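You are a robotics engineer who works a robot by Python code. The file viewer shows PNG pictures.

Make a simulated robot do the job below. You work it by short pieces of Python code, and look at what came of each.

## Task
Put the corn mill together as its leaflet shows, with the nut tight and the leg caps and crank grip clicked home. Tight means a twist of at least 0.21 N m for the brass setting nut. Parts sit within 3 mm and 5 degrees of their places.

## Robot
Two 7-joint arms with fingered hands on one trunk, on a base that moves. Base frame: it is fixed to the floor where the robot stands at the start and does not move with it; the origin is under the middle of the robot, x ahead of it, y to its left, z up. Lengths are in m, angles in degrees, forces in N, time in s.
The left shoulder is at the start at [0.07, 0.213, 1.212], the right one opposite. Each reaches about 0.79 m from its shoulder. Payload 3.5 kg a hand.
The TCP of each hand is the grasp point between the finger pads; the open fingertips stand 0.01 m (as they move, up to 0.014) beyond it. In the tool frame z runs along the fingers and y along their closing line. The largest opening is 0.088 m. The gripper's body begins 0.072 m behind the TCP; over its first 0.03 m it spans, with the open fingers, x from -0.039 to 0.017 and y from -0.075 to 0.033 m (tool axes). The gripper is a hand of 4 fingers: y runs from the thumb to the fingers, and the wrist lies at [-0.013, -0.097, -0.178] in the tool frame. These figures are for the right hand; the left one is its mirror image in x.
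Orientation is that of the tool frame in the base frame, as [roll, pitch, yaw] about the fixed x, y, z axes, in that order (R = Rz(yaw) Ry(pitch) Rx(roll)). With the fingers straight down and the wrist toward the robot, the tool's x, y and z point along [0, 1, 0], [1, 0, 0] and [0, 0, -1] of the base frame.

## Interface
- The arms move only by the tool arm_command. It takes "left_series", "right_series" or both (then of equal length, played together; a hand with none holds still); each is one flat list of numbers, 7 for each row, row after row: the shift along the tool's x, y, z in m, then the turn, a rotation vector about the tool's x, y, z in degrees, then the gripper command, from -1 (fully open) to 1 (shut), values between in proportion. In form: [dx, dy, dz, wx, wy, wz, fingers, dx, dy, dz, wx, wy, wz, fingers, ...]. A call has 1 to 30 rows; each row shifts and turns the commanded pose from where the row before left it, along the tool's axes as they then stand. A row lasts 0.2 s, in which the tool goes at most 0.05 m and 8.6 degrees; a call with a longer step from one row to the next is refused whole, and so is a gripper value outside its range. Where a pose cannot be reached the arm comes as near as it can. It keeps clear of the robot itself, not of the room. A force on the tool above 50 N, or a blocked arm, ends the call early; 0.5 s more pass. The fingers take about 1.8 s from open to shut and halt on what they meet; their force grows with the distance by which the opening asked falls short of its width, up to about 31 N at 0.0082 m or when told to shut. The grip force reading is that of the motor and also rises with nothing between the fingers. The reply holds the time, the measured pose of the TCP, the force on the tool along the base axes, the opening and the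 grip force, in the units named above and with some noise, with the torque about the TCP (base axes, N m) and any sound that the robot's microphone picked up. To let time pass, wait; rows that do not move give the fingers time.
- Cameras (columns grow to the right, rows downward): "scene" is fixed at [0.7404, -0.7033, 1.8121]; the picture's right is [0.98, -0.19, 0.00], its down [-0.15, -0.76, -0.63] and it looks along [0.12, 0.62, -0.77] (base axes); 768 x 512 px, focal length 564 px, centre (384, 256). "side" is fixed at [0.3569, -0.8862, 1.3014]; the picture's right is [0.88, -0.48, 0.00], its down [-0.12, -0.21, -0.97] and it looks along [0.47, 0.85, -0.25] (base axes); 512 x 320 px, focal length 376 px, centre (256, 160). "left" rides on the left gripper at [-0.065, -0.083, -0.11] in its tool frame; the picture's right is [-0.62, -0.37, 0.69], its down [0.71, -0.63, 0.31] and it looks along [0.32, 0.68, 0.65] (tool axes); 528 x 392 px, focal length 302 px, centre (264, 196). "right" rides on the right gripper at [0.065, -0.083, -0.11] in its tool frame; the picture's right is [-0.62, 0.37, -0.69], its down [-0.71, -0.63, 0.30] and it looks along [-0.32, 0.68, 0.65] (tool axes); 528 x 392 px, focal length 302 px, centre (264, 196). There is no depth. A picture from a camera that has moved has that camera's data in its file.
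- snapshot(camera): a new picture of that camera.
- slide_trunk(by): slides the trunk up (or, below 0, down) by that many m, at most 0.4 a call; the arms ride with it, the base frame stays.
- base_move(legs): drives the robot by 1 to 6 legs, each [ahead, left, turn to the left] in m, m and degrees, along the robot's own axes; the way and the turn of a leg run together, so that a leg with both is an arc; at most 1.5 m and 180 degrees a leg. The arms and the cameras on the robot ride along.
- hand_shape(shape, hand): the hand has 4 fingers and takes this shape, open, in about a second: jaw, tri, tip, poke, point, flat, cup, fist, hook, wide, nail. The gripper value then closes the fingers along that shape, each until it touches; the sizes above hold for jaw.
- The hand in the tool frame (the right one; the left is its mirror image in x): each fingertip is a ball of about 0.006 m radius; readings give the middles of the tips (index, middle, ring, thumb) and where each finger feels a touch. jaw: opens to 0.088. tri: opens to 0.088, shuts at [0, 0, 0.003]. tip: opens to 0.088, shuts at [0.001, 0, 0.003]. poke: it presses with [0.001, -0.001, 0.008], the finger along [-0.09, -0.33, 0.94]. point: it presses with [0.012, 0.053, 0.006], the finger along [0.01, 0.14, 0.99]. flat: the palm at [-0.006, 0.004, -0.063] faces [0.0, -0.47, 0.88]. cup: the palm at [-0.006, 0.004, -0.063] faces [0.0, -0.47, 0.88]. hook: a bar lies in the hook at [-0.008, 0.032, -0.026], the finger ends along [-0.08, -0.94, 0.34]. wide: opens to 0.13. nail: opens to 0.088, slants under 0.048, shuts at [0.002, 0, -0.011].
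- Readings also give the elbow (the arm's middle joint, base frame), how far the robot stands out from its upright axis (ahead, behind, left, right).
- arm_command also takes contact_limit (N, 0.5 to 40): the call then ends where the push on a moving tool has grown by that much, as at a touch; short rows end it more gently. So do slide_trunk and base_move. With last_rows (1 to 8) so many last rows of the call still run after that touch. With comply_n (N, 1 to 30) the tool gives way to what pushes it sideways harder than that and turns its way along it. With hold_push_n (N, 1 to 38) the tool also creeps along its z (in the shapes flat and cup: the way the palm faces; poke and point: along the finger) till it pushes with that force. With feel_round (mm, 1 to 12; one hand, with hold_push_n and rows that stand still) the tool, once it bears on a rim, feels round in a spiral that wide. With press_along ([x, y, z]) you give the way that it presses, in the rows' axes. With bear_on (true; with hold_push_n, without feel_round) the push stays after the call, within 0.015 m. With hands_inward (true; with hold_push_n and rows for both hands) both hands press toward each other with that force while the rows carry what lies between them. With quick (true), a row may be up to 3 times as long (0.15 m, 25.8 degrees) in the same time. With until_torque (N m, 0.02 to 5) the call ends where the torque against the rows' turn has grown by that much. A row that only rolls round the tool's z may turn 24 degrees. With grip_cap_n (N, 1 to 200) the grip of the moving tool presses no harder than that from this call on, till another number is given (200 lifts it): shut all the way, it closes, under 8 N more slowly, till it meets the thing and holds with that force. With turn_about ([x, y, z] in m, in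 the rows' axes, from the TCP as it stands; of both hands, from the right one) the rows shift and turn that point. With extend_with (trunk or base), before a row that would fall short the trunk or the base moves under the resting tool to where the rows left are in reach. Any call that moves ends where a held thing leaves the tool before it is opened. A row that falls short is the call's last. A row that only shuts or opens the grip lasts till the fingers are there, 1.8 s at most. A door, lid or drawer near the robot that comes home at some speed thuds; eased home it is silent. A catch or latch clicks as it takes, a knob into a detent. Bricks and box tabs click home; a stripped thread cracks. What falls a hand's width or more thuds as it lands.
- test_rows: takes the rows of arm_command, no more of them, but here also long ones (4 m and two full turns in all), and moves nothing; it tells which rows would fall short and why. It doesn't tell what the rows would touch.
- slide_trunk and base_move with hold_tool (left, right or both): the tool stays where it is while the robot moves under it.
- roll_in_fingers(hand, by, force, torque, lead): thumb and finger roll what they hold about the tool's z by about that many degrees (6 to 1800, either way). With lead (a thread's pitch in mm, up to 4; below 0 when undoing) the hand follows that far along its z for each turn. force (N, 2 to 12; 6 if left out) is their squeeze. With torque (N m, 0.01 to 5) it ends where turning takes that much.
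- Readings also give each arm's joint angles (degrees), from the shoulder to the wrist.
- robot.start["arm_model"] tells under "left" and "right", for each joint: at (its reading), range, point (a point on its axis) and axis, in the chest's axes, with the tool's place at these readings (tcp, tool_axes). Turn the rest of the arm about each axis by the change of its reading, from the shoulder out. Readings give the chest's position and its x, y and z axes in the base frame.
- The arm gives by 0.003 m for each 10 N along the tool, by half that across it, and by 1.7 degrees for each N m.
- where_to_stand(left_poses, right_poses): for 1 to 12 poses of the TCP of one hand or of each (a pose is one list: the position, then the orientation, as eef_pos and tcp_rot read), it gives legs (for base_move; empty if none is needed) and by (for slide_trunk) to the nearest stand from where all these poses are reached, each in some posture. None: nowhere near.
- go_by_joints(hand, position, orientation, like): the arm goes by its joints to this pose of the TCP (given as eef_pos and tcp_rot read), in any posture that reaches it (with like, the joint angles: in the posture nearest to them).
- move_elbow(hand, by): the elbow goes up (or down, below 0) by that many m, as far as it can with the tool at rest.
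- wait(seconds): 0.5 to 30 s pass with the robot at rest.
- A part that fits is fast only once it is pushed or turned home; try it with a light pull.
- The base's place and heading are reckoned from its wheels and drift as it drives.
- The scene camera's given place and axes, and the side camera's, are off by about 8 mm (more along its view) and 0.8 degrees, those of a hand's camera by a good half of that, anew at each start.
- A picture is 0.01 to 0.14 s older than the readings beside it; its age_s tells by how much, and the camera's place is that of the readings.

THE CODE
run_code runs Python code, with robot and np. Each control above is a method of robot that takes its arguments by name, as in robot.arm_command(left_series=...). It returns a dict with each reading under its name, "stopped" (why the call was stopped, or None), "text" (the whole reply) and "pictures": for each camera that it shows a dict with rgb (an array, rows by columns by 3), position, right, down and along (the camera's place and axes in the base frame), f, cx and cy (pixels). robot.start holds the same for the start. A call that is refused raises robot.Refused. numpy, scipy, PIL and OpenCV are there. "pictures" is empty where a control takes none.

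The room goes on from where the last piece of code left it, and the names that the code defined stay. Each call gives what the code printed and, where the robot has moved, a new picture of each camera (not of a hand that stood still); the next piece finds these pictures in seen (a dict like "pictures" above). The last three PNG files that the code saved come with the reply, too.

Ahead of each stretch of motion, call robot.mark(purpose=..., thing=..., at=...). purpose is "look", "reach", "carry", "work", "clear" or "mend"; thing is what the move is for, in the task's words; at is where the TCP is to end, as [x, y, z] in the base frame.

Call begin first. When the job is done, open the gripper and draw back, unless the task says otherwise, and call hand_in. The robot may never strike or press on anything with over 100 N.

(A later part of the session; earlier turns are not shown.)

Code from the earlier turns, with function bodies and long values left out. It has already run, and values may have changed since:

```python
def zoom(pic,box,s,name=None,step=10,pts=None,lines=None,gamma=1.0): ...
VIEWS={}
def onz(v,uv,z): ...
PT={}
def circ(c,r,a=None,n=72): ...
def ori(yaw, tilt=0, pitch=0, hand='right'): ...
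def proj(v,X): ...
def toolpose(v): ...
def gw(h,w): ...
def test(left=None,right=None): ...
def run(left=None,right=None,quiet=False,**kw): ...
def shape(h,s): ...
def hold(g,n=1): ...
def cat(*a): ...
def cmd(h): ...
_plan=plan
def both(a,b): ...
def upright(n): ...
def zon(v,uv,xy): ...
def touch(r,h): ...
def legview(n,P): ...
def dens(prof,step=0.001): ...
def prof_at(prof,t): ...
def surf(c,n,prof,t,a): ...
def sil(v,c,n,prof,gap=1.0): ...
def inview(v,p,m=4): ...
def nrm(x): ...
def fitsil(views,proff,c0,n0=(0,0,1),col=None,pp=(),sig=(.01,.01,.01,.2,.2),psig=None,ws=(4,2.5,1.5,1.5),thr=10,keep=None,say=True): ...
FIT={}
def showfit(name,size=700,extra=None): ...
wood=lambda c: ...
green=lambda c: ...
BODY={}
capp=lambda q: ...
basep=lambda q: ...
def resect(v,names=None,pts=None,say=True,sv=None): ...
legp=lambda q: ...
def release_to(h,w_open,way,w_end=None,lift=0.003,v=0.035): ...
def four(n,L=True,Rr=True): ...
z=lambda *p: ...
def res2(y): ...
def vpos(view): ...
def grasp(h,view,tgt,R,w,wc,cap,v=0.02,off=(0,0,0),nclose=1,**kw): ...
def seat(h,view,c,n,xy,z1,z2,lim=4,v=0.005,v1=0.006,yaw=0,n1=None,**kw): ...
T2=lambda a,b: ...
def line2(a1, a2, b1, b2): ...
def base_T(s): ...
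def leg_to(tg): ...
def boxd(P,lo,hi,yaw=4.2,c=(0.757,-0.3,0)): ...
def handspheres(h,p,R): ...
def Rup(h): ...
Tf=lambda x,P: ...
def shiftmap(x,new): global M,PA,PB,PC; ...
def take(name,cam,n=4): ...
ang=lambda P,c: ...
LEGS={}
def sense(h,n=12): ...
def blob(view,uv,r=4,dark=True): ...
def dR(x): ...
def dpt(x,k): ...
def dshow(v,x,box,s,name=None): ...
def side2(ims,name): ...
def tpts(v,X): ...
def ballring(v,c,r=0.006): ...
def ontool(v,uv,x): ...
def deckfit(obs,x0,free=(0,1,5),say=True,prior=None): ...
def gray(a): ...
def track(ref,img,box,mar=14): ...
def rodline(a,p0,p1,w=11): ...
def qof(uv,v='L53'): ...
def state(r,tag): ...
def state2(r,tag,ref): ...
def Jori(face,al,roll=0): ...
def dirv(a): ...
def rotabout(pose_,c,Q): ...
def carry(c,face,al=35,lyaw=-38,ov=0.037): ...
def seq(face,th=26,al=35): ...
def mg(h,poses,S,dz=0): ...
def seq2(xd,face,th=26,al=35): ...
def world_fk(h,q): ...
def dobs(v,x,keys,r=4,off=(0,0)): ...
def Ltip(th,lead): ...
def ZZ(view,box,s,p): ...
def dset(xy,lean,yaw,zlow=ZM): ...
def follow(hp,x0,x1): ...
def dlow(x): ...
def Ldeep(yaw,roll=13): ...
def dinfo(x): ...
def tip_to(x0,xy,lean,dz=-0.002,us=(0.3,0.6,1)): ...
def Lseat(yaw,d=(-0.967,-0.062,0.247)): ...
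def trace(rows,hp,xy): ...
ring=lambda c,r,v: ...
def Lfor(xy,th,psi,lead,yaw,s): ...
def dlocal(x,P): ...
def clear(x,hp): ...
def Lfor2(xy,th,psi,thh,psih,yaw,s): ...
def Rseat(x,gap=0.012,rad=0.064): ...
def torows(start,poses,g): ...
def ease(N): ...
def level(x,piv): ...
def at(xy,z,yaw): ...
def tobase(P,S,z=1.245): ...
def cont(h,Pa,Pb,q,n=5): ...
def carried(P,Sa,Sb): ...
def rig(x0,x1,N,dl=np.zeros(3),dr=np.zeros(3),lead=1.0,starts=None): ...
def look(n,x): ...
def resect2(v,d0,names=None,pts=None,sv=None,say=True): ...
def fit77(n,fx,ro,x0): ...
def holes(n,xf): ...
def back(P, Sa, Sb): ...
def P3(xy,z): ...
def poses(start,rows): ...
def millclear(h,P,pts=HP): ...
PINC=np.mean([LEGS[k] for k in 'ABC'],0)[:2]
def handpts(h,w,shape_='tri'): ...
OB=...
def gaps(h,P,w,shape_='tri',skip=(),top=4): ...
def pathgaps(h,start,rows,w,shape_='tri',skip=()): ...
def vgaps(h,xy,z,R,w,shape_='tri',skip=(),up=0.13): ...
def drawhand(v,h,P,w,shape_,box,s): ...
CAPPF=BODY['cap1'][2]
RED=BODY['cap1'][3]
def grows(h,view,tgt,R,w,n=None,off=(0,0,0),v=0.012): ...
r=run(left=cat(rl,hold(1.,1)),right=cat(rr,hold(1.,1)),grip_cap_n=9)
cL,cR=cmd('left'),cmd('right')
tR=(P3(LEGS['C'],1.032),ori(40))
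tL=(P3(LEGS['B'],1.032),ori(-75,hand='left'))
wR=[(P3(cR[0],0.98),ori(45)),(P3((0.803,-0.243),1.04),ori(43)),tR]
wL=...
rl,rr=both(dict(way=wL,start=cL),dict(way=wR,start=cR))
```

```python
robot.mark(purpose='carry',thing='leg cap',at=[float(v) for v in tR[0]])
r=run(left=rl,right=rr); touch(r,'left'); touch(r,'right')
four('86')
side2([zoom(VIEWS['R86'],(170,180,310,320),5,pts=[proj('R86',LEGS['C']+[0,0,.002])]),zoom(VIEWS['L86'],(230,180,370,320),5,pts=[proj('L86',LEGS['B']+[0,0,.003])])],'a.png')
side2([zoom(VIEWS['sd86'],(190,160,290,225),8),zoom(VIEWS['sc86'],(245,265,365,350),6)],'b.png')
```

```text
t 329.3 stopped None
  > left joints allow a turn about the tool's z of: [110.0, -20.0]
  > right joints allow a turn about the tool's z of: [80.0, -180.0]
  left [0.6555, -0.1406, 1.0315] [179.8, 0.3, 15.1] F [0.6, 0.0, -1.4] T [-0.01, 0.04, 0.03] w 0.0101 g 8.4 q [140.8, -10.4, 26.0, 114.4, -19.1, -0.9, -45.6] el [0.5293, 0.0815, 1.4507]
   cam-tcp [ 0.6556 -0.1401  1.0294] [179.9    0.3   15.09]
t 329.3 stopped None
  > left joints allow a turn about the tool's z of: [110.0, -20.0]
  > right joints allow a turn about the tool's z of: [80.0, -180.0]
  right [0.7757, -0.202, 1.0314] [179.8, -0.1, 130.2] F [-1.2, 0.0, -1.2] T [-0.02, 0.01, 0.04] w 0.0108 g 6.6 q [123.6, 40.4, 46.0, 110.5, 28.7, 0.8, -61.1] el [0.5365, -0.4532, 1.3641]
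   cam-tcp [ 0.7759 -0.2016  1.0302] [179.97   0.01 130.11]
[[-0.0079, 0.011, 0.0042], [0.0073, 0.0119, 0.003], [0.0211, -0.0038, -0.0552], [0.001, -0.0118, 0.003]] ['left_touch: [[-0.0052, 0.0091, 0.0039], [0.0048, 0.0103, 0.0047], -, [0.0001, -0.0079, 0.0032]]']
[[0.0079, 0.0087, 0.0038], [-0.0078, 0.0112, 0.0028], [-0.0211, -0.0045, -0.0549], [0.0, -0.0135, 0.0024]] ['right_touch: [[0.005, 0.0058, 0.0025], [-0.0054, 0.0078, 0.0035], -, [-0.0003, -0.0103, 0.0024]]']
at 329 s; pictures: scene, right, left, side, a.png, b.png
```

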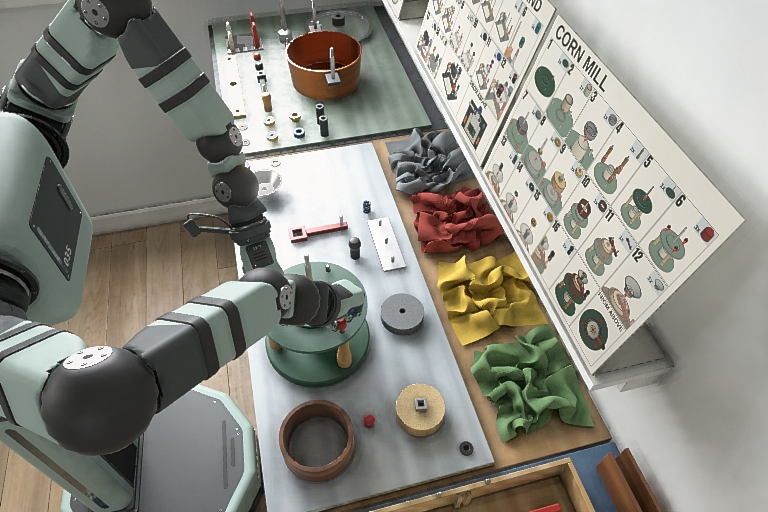

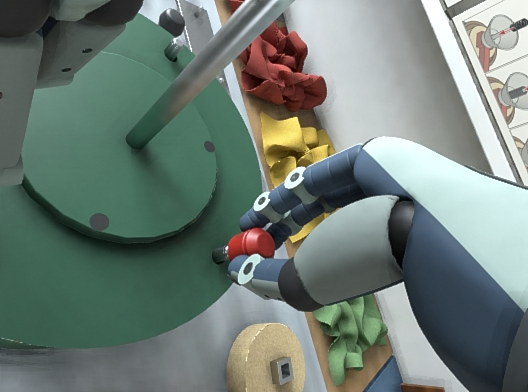

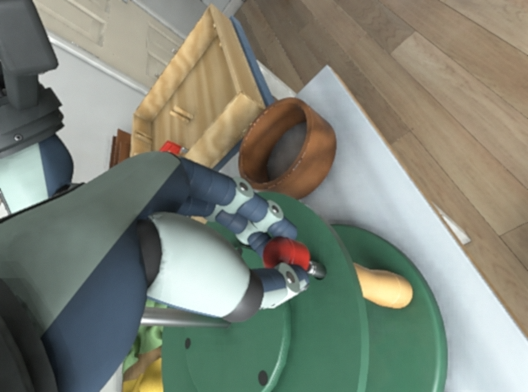

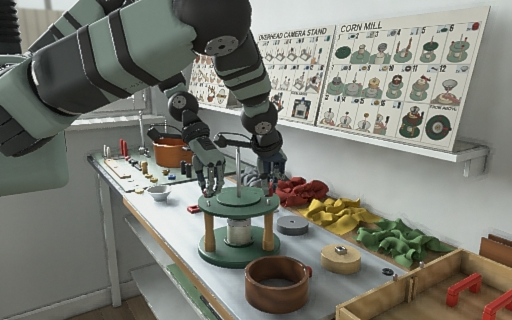

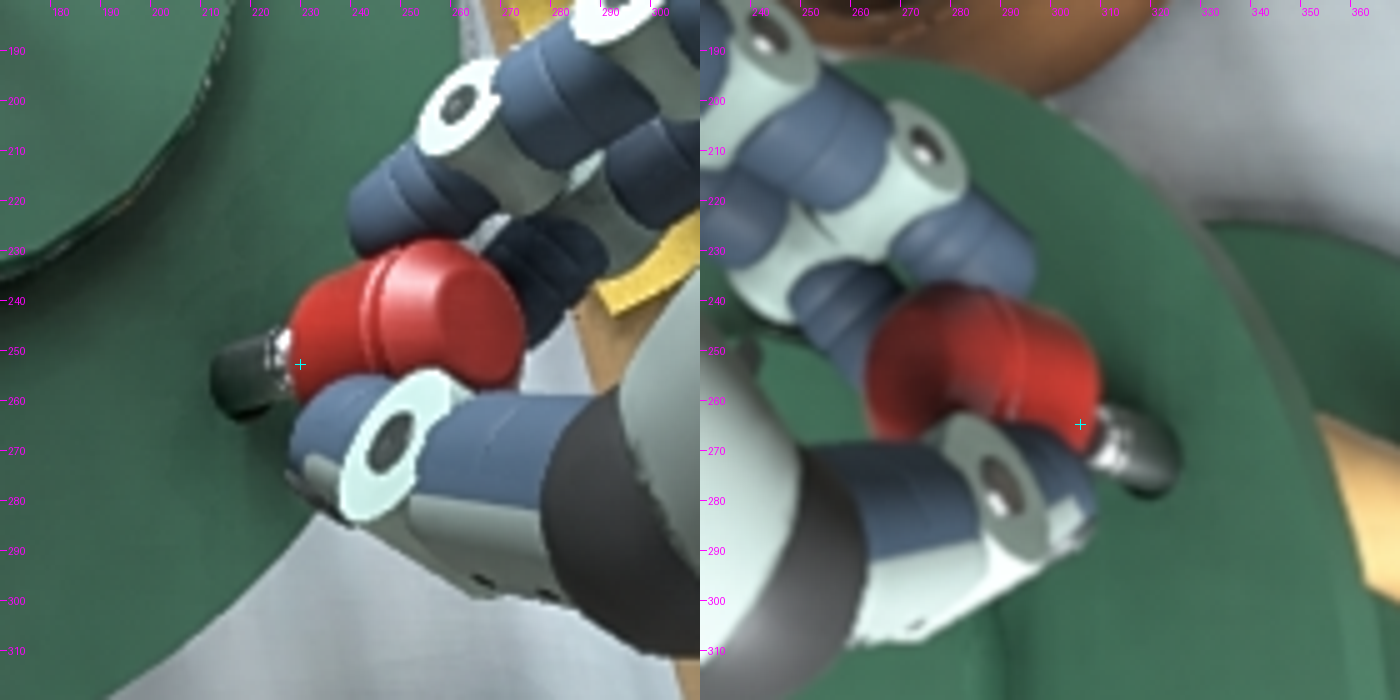

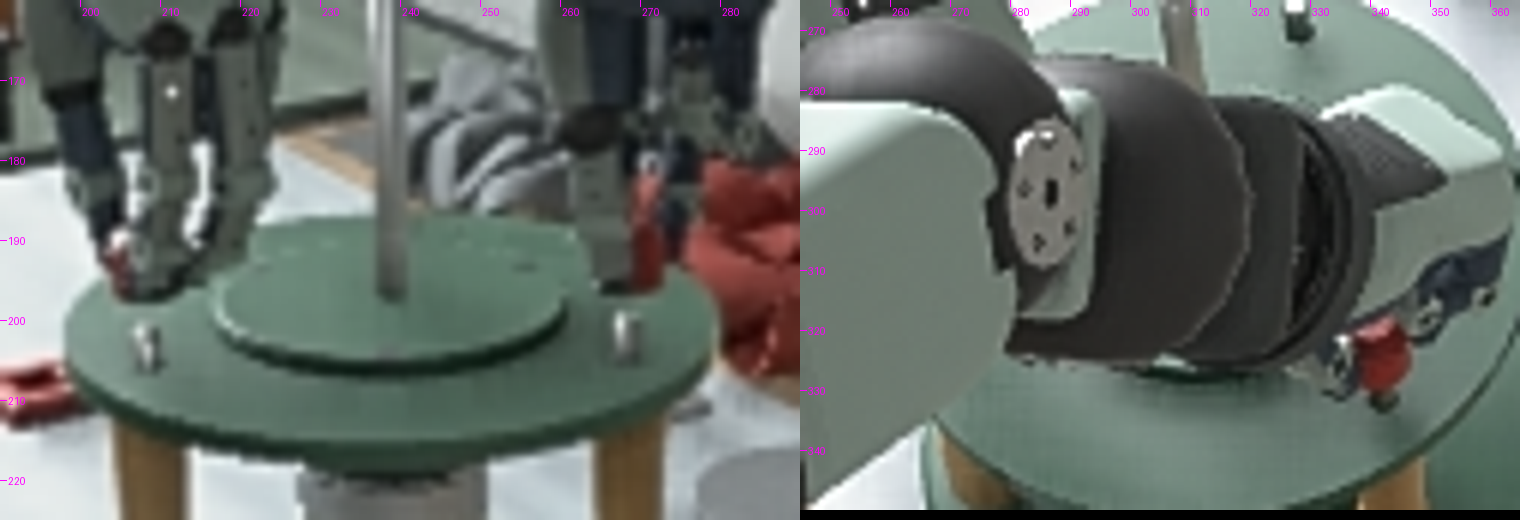

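```python
GRN=BODY['base'][3]
cD,nD,ppD=fitsil(['sc84','sd83','sd86','sc85'],lambda q:[(0,q[0]),(0.008,q[0])],np.r_[PINC,0.987],col=GRN,pp=(0.0965,),sig=(.003,.003,.002,.01,.01)); 
DKPF=[(0,ppD[0]),(0.008,ppD[0])]
for v in('R86','L86'):
    fitsil([v],DKPF,cD,nD,col=GRN,sig=(.003,.003,.002,.002,.002))
    print(v,'deck seen at',(FIT['x'][:3]-cD)*1e3)
PINPF=[(0,.0042),(0.0015,.0038),(0.0105,.0037),(0.0115,.0027)]
notgreen=lambda c:(c[...,1]<c[...,0]*1.25+8)|(c.sum(-1)<110)
out={}
for v,l,h in(('R86','C','right'),('L86','B','left')):
    p,R=toolpose(v)
    cc,nn,_=fitsil([v],CAPPF,p+R@np.array([0,0,.0126]),col=RED,sig=(.01,.01,.0002,.06,.06)); showfit('a.png' if h=='right' else 'b.png',400)
    print(v,'cap in tool',R.T@(cc-p))
    out[v]=(cc,nn)
pc_=onz('R86',(218.2,255.7),0.9955); pb_=onz('L86',(319.0,271.8),0.9955); print(pc_,LEGS['C'],pb_,LEGS['B'])
ims=[]
for v,c in(('R86',pc_),('L86',pb_)):
    u=proj(v,c).astype(int); ims.append(zoom(VIEWS[v],(u[0]-25,u[1]-25,u[0]+25,u[1]+25),14,lines=[proj(v,circ(c,.0047,n=30)),proj(v,circ(c+[0,0,.0105],.0037,n=24))],gamma=.7))
side2(ims,'c.png')
```

```text
c [ 0.7364 -0.1367  0.9864] lean [-0.13 -0.26] pp [0.0944] +- [0.26 0.42 0.28 0.21 0.17]
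    {'sc84': (81, 0.12), 'sd83': (121, 0.16), 'sd86': (87, 0.18), 'sc85': (97, 0.11)}
c [ 0.7354 -0.1365  0.9881] lean [-0.09 -0.24] pp [] +- [0.2  0.06 0.21 0.09 0.11]
    {'R86': (365, 0.11)}
R86 deck seen at [-0.9796  0.1493  1.7055]
c [ 0.7368 -0.1392  0.9863] lean [-0.11 -0.27] pp [] +- [0.46 0.62 0.38 0.11 0.11]
    {'L86': (110, 0.18)}
L86 deck seen at [ 0.3631 -2.5725 -0.0707]
c [ 0.7759 -0.2028  1.0176] lean [2.88 0.72] pp [] +- [0.44 0.2  0.2  2.51 1.21]
    {'R86': (77, 0.27)}
R86 cap in tool [-0.0008 -0.0008  0.0125]
c [ 0.6562 -0.1407  1.0169] lean [ 1.98 -2.78] pp [] +- [0.32 0.42 0.2  2.37 2.86]
    {'L86': (62, 0.27)}
L86 cap in tool [0.0005 0.0008 0.0125]
[ 0.7766 -0.201   0.9955] [ 0.7764 -0.2014  1.005 ] [ 0.6568 -0.1378  0.9955] [ 0.657  -0.1401  1.0037]
at 329 s; pictures: a.png, b.png, c.png
```

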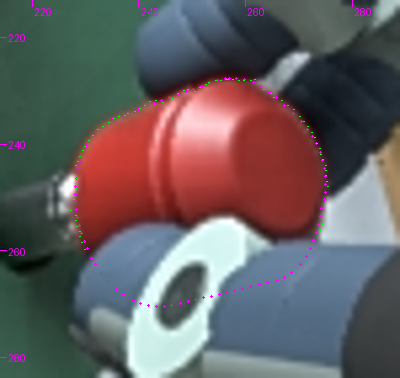

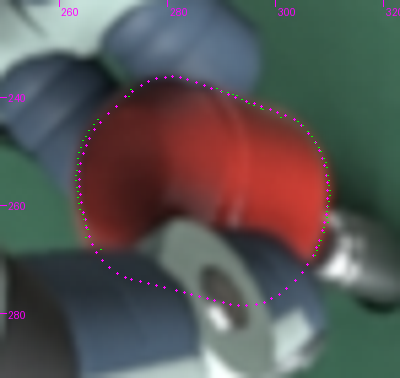

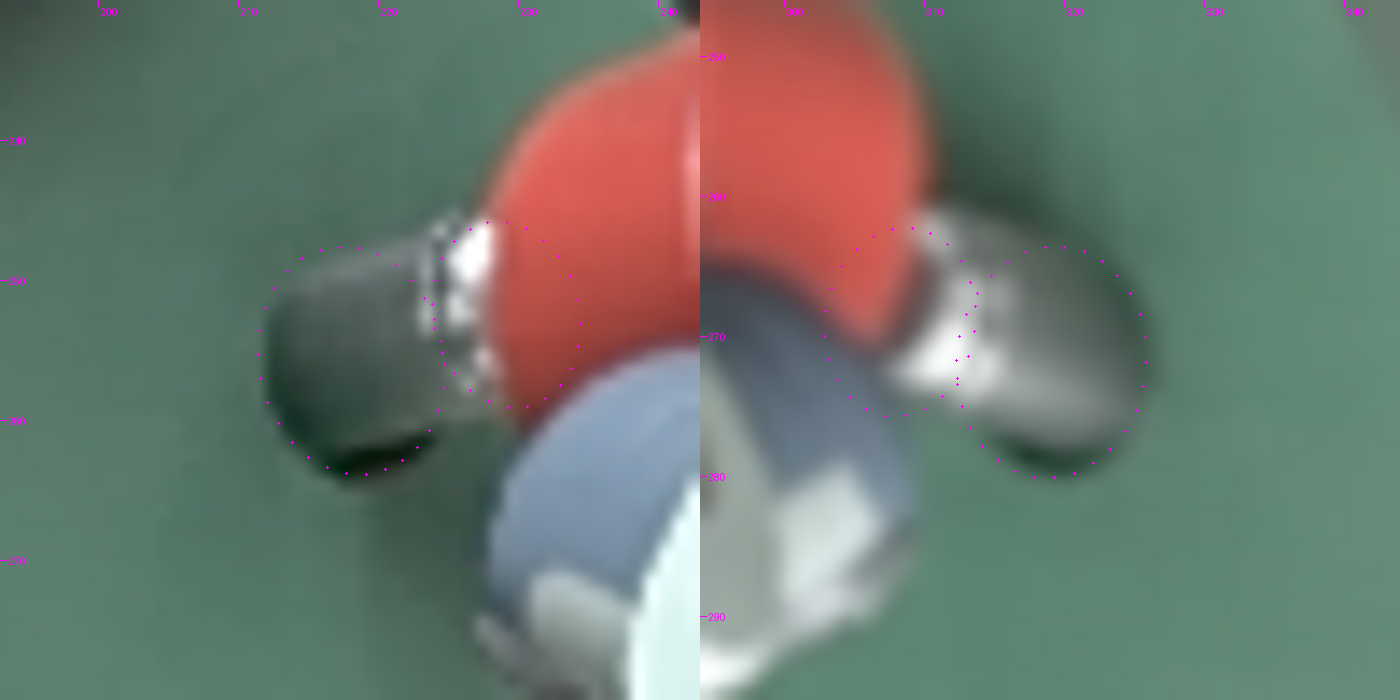

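```python
def drows(h,dxy,z1,z2,n1=2,n2=5,R=None):
    pc,Rc=cmd(h); R=Rc if R is None else R@Rc; a=pc+[dxy[0],dxy[1],-z1]; b=pc+[dxy[0],dxy[1],-z2]
    return cat(_plan(h,[(a,R)],start=(pc,Rc),n=n1,ease=False),_plan(h,[(b,R)],start=(a,R),n=n2,ease=False))
rr=drows('right',(0.0002,0.0021),0.006,0.0235); rl=drows('left',(0.0013,0.0014),0.006,0.0235)
robot.mark(purpose='carry',thing='leg cap',at=[0.7766,-0.2003,1.008])
r=run(left=rl,right=rr,contact_limit=4); touch(r,'left'); touch(r,'right')
four('87')
side2([zoom(VIEWS['R87'],(190,200,310,320),5),zoom(VIEWS['L87'],(230,200,350,320),5)],'a.png')
side2([zoom(VIEWS['sd87'],(190,175,290,225),9),zoom(VIEWS['sc87'],(320,305,365,350),10)],'b.png')
```

```text
t 331.2 stopped None
  > left joints allow a turn about the tool's z of: [100.0, -20.0]
  > right joints allow a turn about the tool's z of: [90.0, -180.0]
  left [0.6579, -0.1397, 1.0103] [179.8, 0.2, 15.1] F [-1.9, 1.1, 1.9] T [0.04, -0.01, 0.02] w 0.0098 g 8.8 q [137.0, -11.3, 24.8, 113.4, -19.3, 1.4, -47.4] el [0.5437, 0.0765, 1.4368]
   cam-tcp [ 0.6575 -0.1379  1.0093] [-179.98    0.17   15.08]
t 331.2 stopped None
  > left joints allow a turn about the tool's z of: [100.0, -20.0]
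  > right joints allow a turn about the tool's z of: [90.0, -180.0]
  right [0.7761, -0.1992, 1.0097] [179.7, -0.1, 130.2] F [0.7, 0.9, 2.5] T [-0.04, -0.01, -0.01] w 0.0108 g 7.6 q [120.4, 39.4, 45.1, 109.7, 26.2, 3.1, -62.2] el [0.5455, -0.4524, 1.346]
   cam-tcp [ 0.7761 -0.1985  1.0076] [179.85  -0.03 130.05]
[[-0.0079, 0.011, 0.0042], [0.0073, 0.0119, 0.003], [0.0211, -0.0038, -0.0552], [-0.0002, -0.0133, 0.003]] ['left_touch: [[-0.0049, 0.0087, 0.0041], [0.0042, 0.0092, 0.0047], -, [0.0001, -0.0093, 0.0036]]']
[[0.0079, 0.0087, 0.0038], [-0.0078, 0.0112, 0.0028], [-0.0211, -0.0045, -0.0549], [0.0, -0.0135, 0.0024]] ['right_touch: [[0.0056, 0.0058, 0.002], [-0.0054, 0.0087, 0.0032], -, [-0.0001, -0.0106, 0.0017]]']
at 331 s; pictures: scene, right, left, side, a.png, b.png
```

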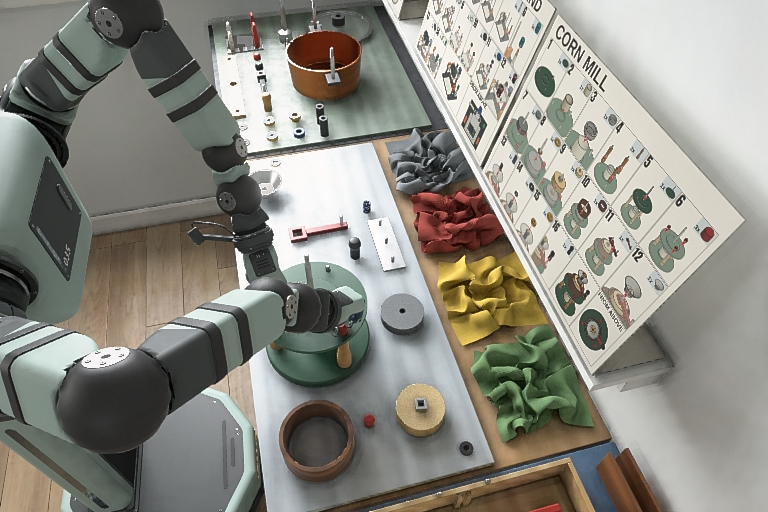

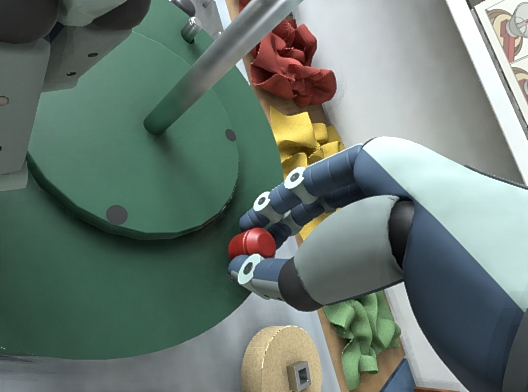

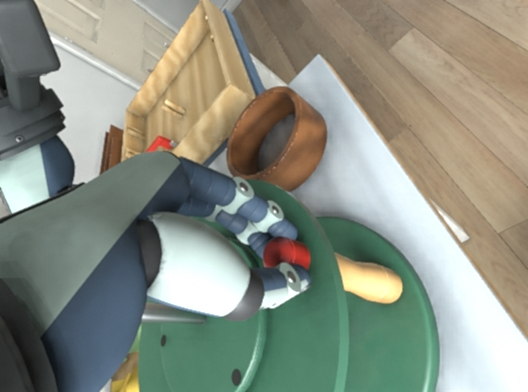

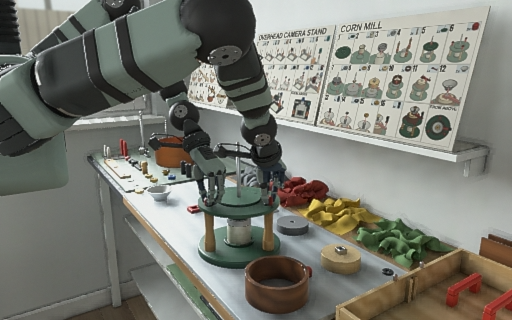

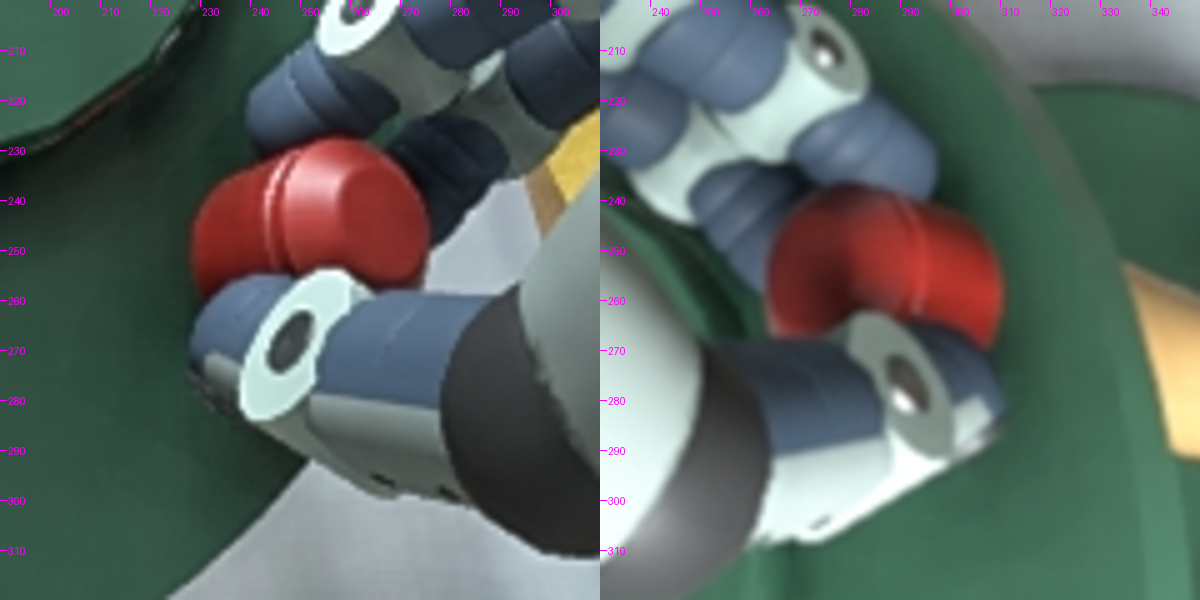

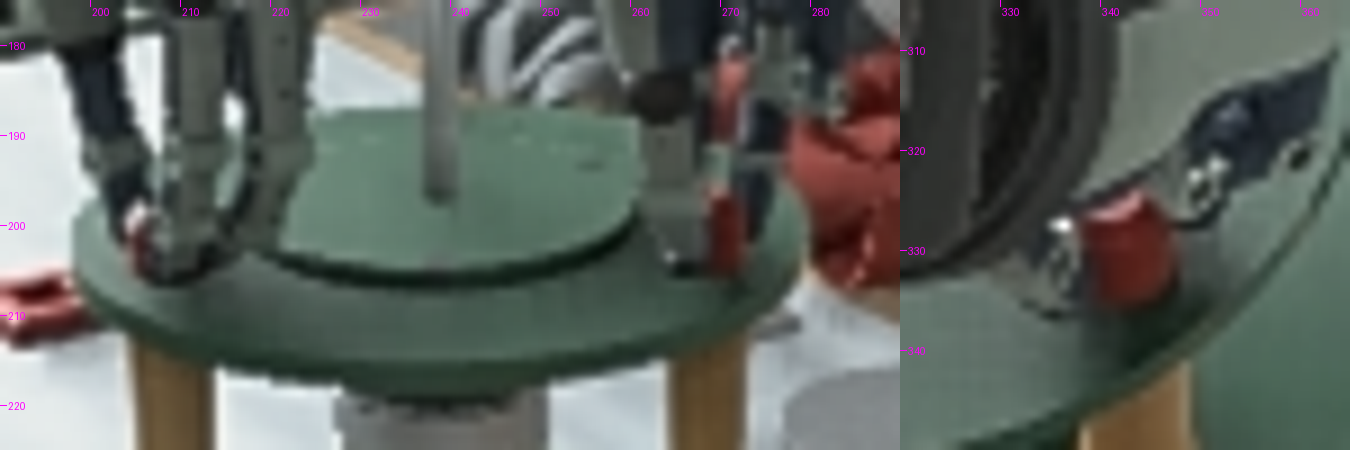

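```python
pr=cat(hold(1.,2),np.array([[0,0,0.0011,0,0,0,1.]]*4),hold(1.,2))
robot.mark(purpose='work',thing='leg cap',at=[0.7766,-0.2,1.005])
r=run(left=pr,right=pr,grip_cap_n=16); touch(r,'left'); touch(r,'right'); print(r.get('left_mean force'),r.get('right_mean force'))
four('88')
side2([zoom(VIEWS['R88'],(190,200,310,320),5),zoom(VIEWS['L88'],(230,200,350,320),5)],'a.png')
```

```text
t 333.0 stopped None
  > left joints allow a turn about the tool's z of: [100.0, -20.0]
  > right joints allow a turn about the tool's z of: [90.0, -180.0]
  > heard: snap, snap
  left [0.6566, -0.1392, 1.0078] [180.0, -0.1, 15.1] F [-0.7, -0.3, 8.0] T [-0.06, -0.06, -0.01] w 0.0107 g 16.3 q [136.7, -11.6, 24.7, 113.2, -19.1, 1.8, -47.4] el [0.5412, 0.0761, 1.4364]
   cam-tcp [ 0.6563 -0.1389  1.0074] [-179.95   -0.07   15.08]
t 333.0 stopped None
  > left joints allow a turn about the tool's z of: [100.0, -20.0]
  > right joints allow a turn about the tool's z of: [90.0, -180.0]
  > heard: snap, snap
  right [0.776, -0.1987, 1.0087] [179.5, -0.1, 130.3] F [0.5, -0.9, 7.2] T [0.01, 0.01, -0.01] w 0.0101 g 15.9 q [119.9, 39.5, 45.0, 109.4, 25.6, 3.2, -62.6] el [0.5433, -0.4478, 1.3456]
   cam-tcp [ 0.7756 -0.1996  1.0063] [179.62   0.01 130.12]
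[[-0.0066, 0.0107, 0.0025], [0.0078, 0.0106, 0.0019], [0.0211, -0.0038, -0.0552], [0.0003, -0.0117, 0.0035]] ['left_touch: [[-0.0049, 0.0087, 0.0033], [0.0046, 0.0093, 0.006], -, [0.0001, -0.0094, 0.0029]]']
[[0.0076, 0.0081, 0.003], [-0.0078, 0.0112, 0.0028], [-0.0211, -0.0045, -0.0549], [-0.0006, -0.0134, 0.0019]] ['right_touch: [[0.0058, 0.0054, 0.0033], [-0.005, 0.0096, 0.0039], -, [0.0004, -0.0088, 0.0015]]']
[-0.71, 0.16, 7.69] [0.45, -0.74, 7.02]
at 333 s; pictures: scene, side, a.png
```

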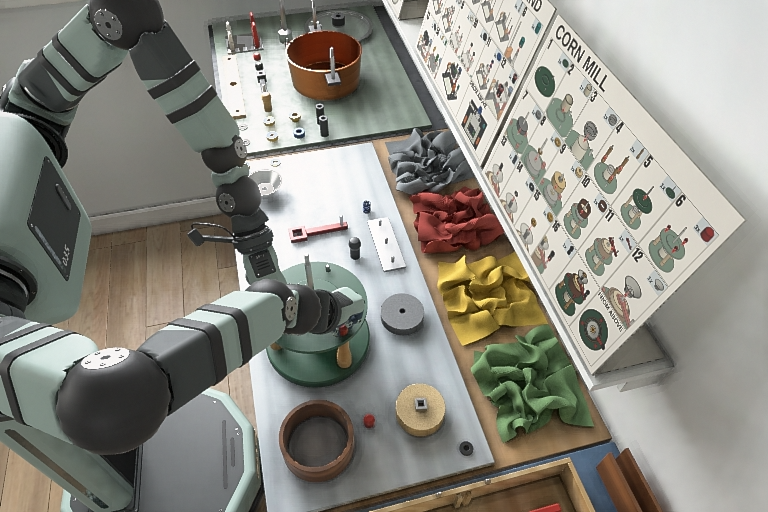

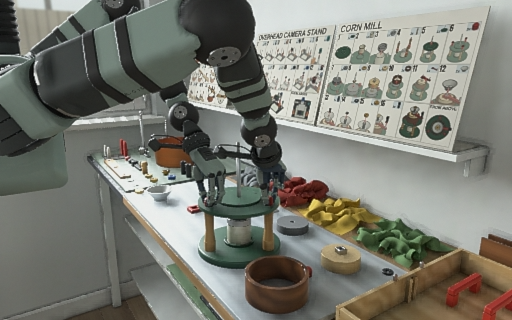

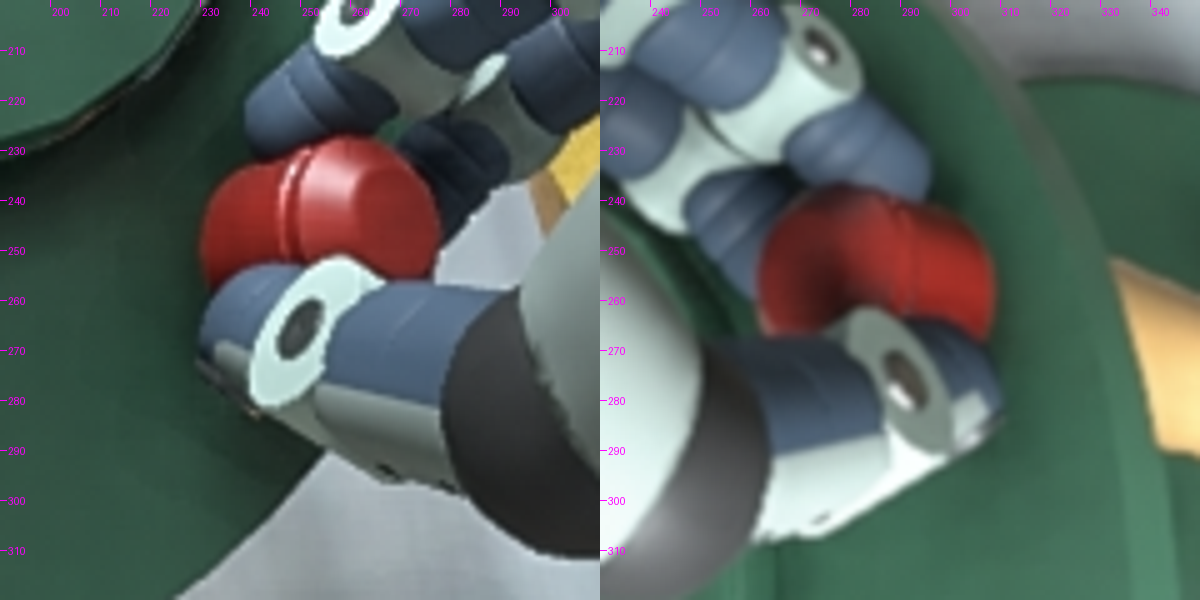

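```python
pr=cat(np.array([[0,0,-0.0017,0,0,0,1.]]*3),hold(1.,2))
robot.mark(purpose='work',thing='leg cap',at=[0.7766,-0.2,1.010])
r=run(left=pr,right=pr); print(r.get('left_mean force'),r.get('right_mean force'))
```

```text
t 334.8 stopped None
  > left joints allow a turn about the tool's z of: [100.0, -20.0]
  > right joints allow a turn about the tool's z of: [90.0, -180.0]
  left [0.6592, -0.1386, 1.0084] [-179.8, 0.1, 15.1] F [-2.3, 0.1, -2.0] T [-0.05, 0.0, -0.03] w 0.01 g 16.0 q [137.2, -11.4, 24.7, 113.5, -19.0, 1.4, -47.3] el [0.5439, 0.0787, 1.4401]
   cam-tcp [ 0.6576 -0.136   1.0073] [-179.69    0.17   15.1 ]
t 334.8 stopped None
  > left joints allow a turn about the tool's z of: [100.0, -20.0]
  > right joints allow a turn about the tool's z of: [90.0, -180.0]
  right [0.7759, -0.1997, 1.0081] [179.8, 0.0, 130.2] F [2.5, -1.0, 0.1] T [0.04, -0.04, 0.02] w 0.0097 g 16.0 q [120.4, 39.5, 45.0, 109.9, 26.0, 3.3, -62.2] el [0.5449, -0.4508, 1.3515]
   cam-tcp [ 0.7759 -0.1995  1.0083] [179.89  -0.06 130.15]
[-1.56, 0.1, -1.71] [0.91, -0.34, 0.22]
at 335 s; pictures: scene, side
```

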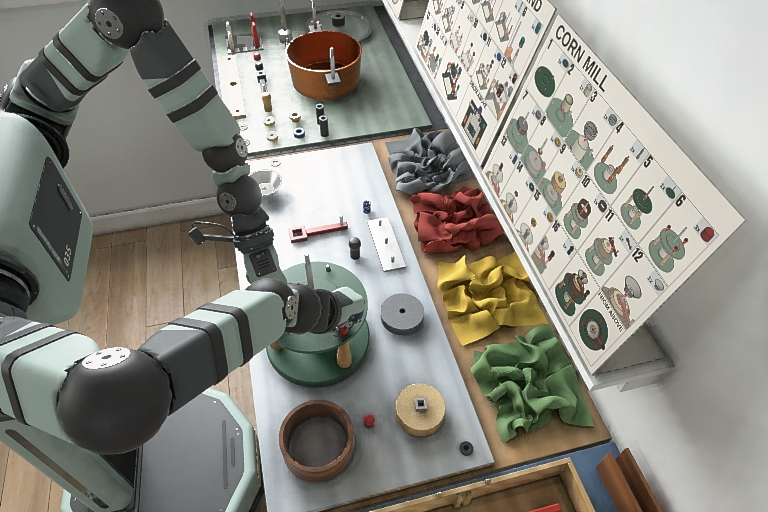

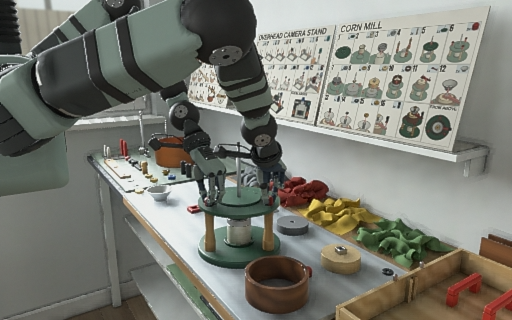

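```python
r=run(left=hold(gw('left',.027),3),right=cat(np.array([[0,0,-0.0018,0,0,0,1.]]),hold(1.,2))); print(r.get('left_mean force'),r.get('right_mean force')); touch(r,'left')
```

```text
t 336.0 stopped None
  > left joints allow a turn about the tool's z of: [100.0, -20.0]
  > right joints allow a turn about the tool's z of: [90.0, -180.0]
  left [0.6599, -0.1384, 1.0085] [-179.8, 0.0, 15.1] F [-0.1, 0.3, 0.8] T [0.0, 0.0, 0.05] w 0.0292 g 0.1 q [137.3, -11.4, 24.7, 113.5, -19.0, 1.3, -47.3] el [0.5418, 0.0795, 1.4388]
   cam-tcp [ 0.6591 -0.1368  1.0097] [-179.63   -0.02   15.02]
t 336.0 stopped None
  > left joints allow a turn about the tool's z of: [100.0, -20.0]
  > right joints allow a turn about the tool's z of: [90.0, -180.0]
  right [0.7765, -0.1994, 1.0095] [179.8, -0.1, 130.2] F [0.0, -0.3, -2.2] T [0.05, -0.02, 0.04] w 0.0097 g 15.6 q [120.6, 39.5, 45.0, 110.0, 26.2, 3.2, -62.0] el [0.5426, -0.453, 1.349]
   cam-tcp [ 0.7756 -0.1973  1.008 ] [179.77  -0.06 130.09]
[-1.13, 0.07, 0.13] [0.82, 0.01, -3.27]
[[-0.0068, 0.0205, 0.003], [0.0078, 0.0207, 0.0023], [0.0208, -0.0052, -0.0513], [0.0002, -0.0205, 0.0019]] []
at 336 s; pictures: scene, left, side
```

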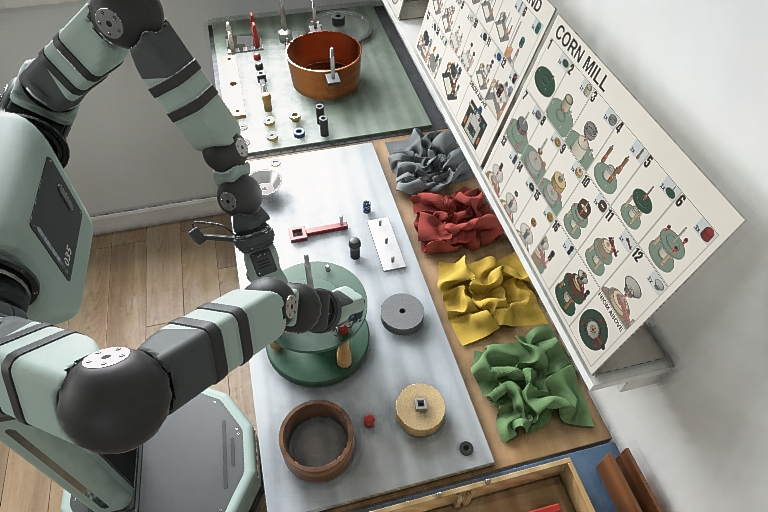

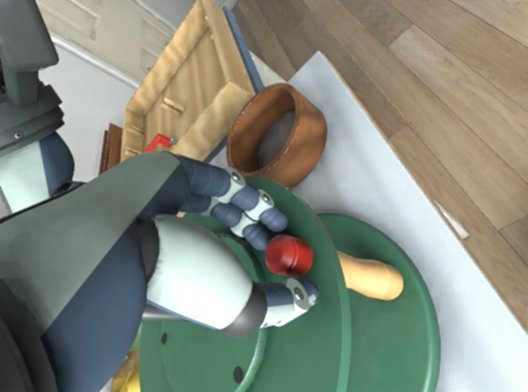

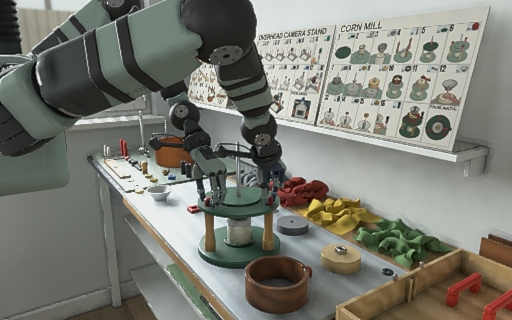

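```python
for k in 'BC': OB['cap'+k]=(LEGS[k][:2],.0097,.995,1.014); OB.pop('pin'+k)
cL,cR=cmd('left'),cmd('right')
tR=(P3(PT['cap3']+[0,.001,0],.918),ori(80)); tL=(P3(PT['wash'],.925),ori(-10,hand='left'))
wR=[(cR[0]+[0,0,0.028],None),(P3((0.80,-0.275),1.04),ori(62)),(P3((0.802,-0.314),0.975),ori(79)),tR]
wL=[(cL[0]+[0,0,0.028],None),(P3((0.655,-0.04),1.06),ori(-62,hand='left')),(P3((0.69,0.3),1.02),ori(-20,hand='left')),tL]
rl,rr=both(dict(way=wL,start=cL,v=0.042),dict(way=wR,start=cR))
rr=cat(hold(gw('right',.029),2),_plan('right',wR,start=cR,n=len(rl)-2)); rr[:,6]=gw('right',.029)
print(len(rl),len(rr),pathgaps('right',cR,rr,.03,skip=('capC',)),pathgaps('left',cL,rl,.03,skip=('capB',))); t=test(left=rl,right=rr)
robot.mark(purpose='reach',thing='leg cap',at=[float(v) for v in tR[0]])
r=run(left=rl,right=rr); shape('left','nail')
four('89')
c=BODY['cap3'][0]; cc3,_,_=fitsil(['R89'],CAPPF,c,col=RED,sig=(.01,.01,.00001,.0001,.0001)); print((cc3-c)*1e3)
u=proj('L89',PT['wash']).astype(int); zoom(VIEWS['L89'],(u[0]-40,u[1]-40,u[0]+40,u[1]+40),9,'a.png',lines=[proj('L89',circ(PT['wash'],.011,n=30))])
```

```text
18 18 [(7, 'deck', 0), (14, 'boss', 0), (16, 'legC', 0), (18, 'hoop', 17), (22, 'cap3', 17)] [(18, 'boss', 0), (20, 'deck', 0), (29, 'legB', 0), (29, 'spindle', 1), (45, 'mat', 17)]
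TEST every row is in reach
left fingertips at the last pose, as now bent (base frame): [[0.716, 0.38, 0.922], [0.717, 0.395, 0.922], [0.695, 0.412, 0.976], [0.676, 0.394, 0.923]]
right fingertips at the last pose, as now bent (base frame): [[0.794, -0.308, 0.914], [0.81, -0.308, 0.915], [0.821, -0.325, 0.973], [0.798, -0.331, 0.916]]
t 340.8 stopped None
  > left joints allow a turn about the tool's z of: [180.0, -270.0]
  > right joints allow a turn about the tool's z of: [190.0, -160.0]
  left [0.6956, 0.3896, 0.9261] [179.9, 0.2, 79.9] F [-0.9, -0.8, -0.5] T [-0.01, -0.04, 0.0] w 0.0287 g 0.0 q [137.8, 49.5, -26.8, 103.1, -21.9, 0.2, -62.3] el [0.4706, 0.3795, 1.3645]
   cam-tcp [0.6958 0.39   0.9252] [-179.99    0.18   79.72]
t 340.8 stopped None
  > left joints allow a turn about the tool's z of: [180.0, -270.0]
  > right joints allow a turn about the tool's z of: [190.0, -160.0]
  right [0.8027, -0.3182, 0.9181] [-179.9, -0.1, 169.8] F [0.7, 0.6, -0.1] T [0.01, 0.0, 0.01] w 0.0314 g 0.1 q [103.8, 39.3, 33.8, 72.6, 8.6, -43.5, -111.0] el [0.5637, -0.4509, 1.2812]
   cam-tcp [ 0.8015 -0.3184  0.9185] [-179.97   -0.1   169.58]
left nail 0.088 [[-0.0007, 0.0499, 0.0015], [0.0078, -0.0035, -0.0359], [0.0213, -0.005, -0.0468], [0.0005, -0.0502, 0.001]]
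c [ 0.8014 -0.318   0.8717] lean [-0.  0.] pp [] +- [0.13 0.12 0.01 0.01 0.01]
    {'R89': (75, 0.27)}
[0.7484 1.0073 0.0001]
at 342 s; pictures: scene, right, left, side, a.png
```

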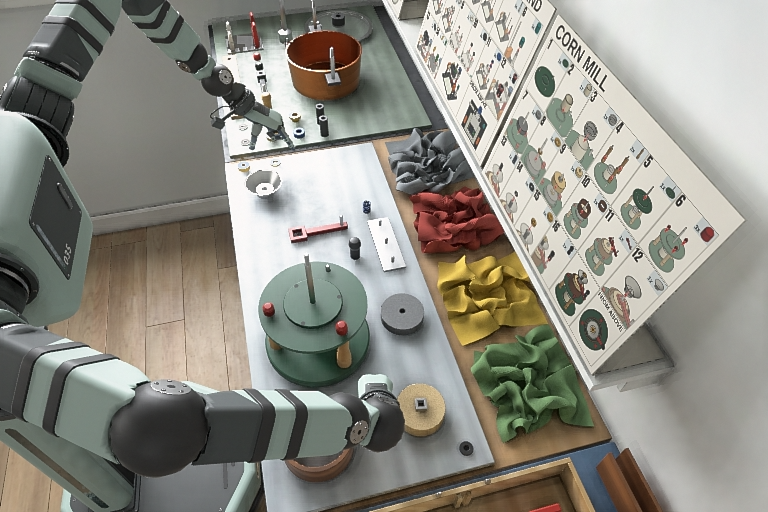

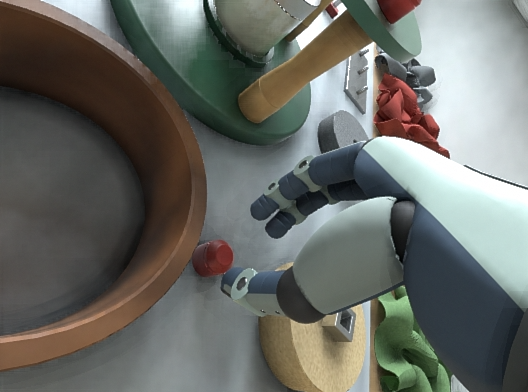

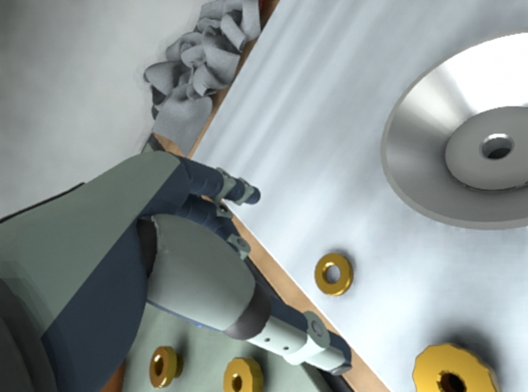

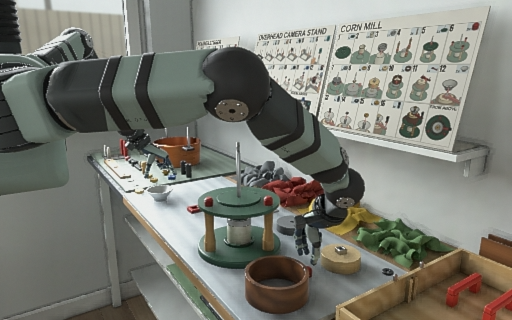

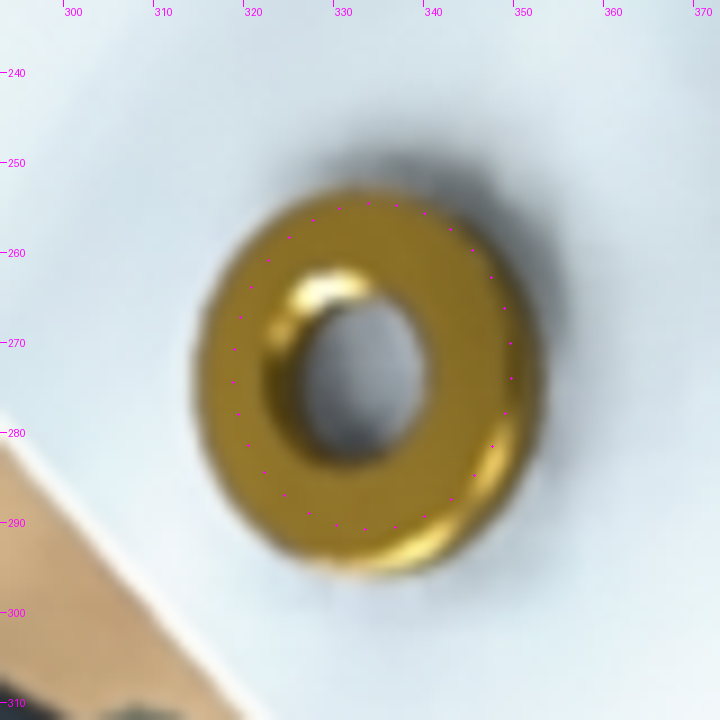

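```python
rr=grows('right','R89',[0.8012,-0.318,0.884],ori(80),.029,n=4)
robot.mark(purpose='reach',thing='leg cap',at=[0.8012,-0.318,0.884])
r=run(right=cat(rr,hold(1.,1)),grip_cap_n=9); touch(r,'right')
take('R90','right'); cc,nn,_=fitsil(['R90'],CAPPF,np.r_[0.8012,-0.318,.8715],col=RED,sig=(.01,.01,.0003,.06,.06)); p,R=toolpose('R90'); capoff=R.T@(cc-p); print('in tool',capoff)
OB.pop('cap3')
cR=cmd('right'); tR=(P3(LEGS['A'],1.032),ori(-3))
wR=[(P3(cR[0],0.96),None),(P3((0.825,-0.27),1.06),ori(55)),(P3((0.835,-0.15),1.115),ori(20)),(P3((0.79,-0.068),1.095),ori(0)),tR]
rr=_plan('right',wR,start=cR); print(len(rr),pathgaps('right',cR,rr,.02)); t=test(right=rr)
```

```text
right err [ 0.8204 -0.2909  0.0249]
t 344.1 stopped None
  > right joints allow a turn about the tool's z of: [180.0, -60.0]
  right [0.8002, -0.3171, 0.8847] [-179.9, -0.1, 169.8] F [-0.3, -0.3, 0.4] T [0.0, -0.02, -0.01] w 0.0157 g 1.8 q [98.1, 38.0, 34.4, 69.1, 5.6, -42.5, -111.3] el [0.5736, -0.4499, 1.2576]
   cam-tcp [ 0.8008 -0.3172  0.883 ] [179.94  -0.05 169.65]
[[0.0062, 0.0089, 0.0018], [-0.0073, 0.013, 0.0032], [-0.021, -0.0061, -0.0466], [0.0, -0.0182, 0.0024]] ['right_touch: [[0.0039, 0.0042, 0.0022], -, -, -]']
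c [ 0.8022 -0.3195  0.8715] lean [0.54 0.42] pp [] +- [0.5  0.49 0.3  2.51 2.56]
    {'R90': (37, 0.2)}
in tool [-0.0019 -0.002   0.0115]
18 [(14, 'hoop', 0), (16, 'mat', 0), (19, 'pinA', 17), (26, 'spindle', 17), (27, 'run', 0)]
TEST every row is in reach
right fingertips at the last pose, as now bent (base frame): [[0.781, -0.06, 1.029], [0.785, -0.074, 1.029], [0.765, -0.087, 1.079], [0.754, -0.065, 1.03]]
at 344 s; pictures: scene, right, side
```

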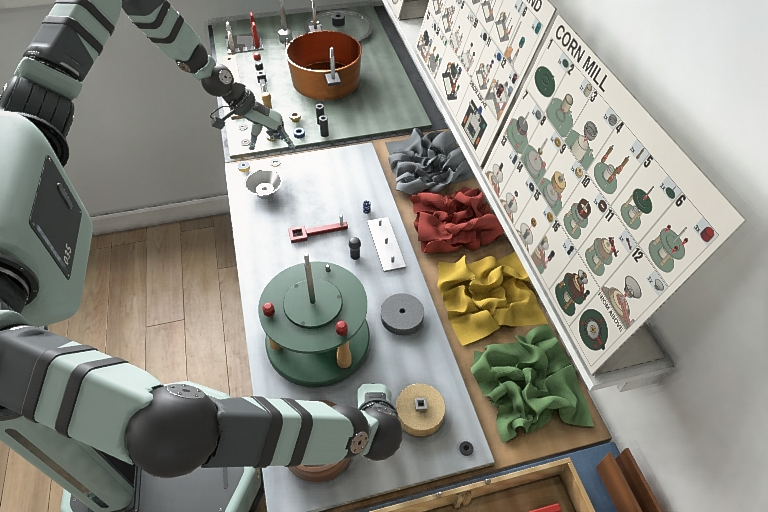

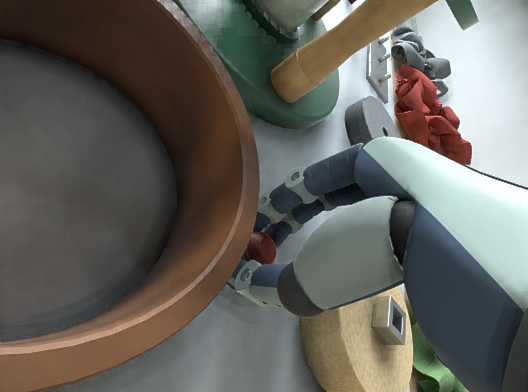

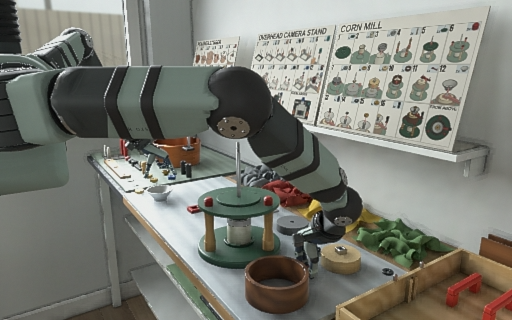

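```python
r=run(right=hold(1.,2)); touch(r,'right')
take('R90','right'); zoom(VIEWS['R90'],(200,180,330,310),6,'a.png')
```

```text
t 345.0 stopped None
  > right joints allow a turn about the tool's z of: [180.0, -60.0]
  right [0.8002, -0.3171, 0.8847] [-179.9, -0.1, 169.8] F [0.5, -0.4, 0.9] T [0.02, -0.01, 0.0] w 0.0124 g 6.7 q [98.1, 38.0, 34.4, 69.1, 5.6, -42.5, -111.3] el [0.5736, -0.4499, 1.2576]
   cam-tcp [ 0.8009 -0.3172  0.8829] [179.94  -0.06 169.65]
[[0.0074, 0.0076, 0.0031], [-0.0068, 0.0109, 0.0034], [-0.0215, -0.0058, -0.051], [0.0003, -0.0147, 0.0018]] ['right_touch: [[0.0036, 0.0041, 0.0024], [-0.0067, 0.0077, 0.0031], -, [-0.0012, -0.0104, 0.0027]]']
at 345 s; pictures: scene, right, side, a.png
```

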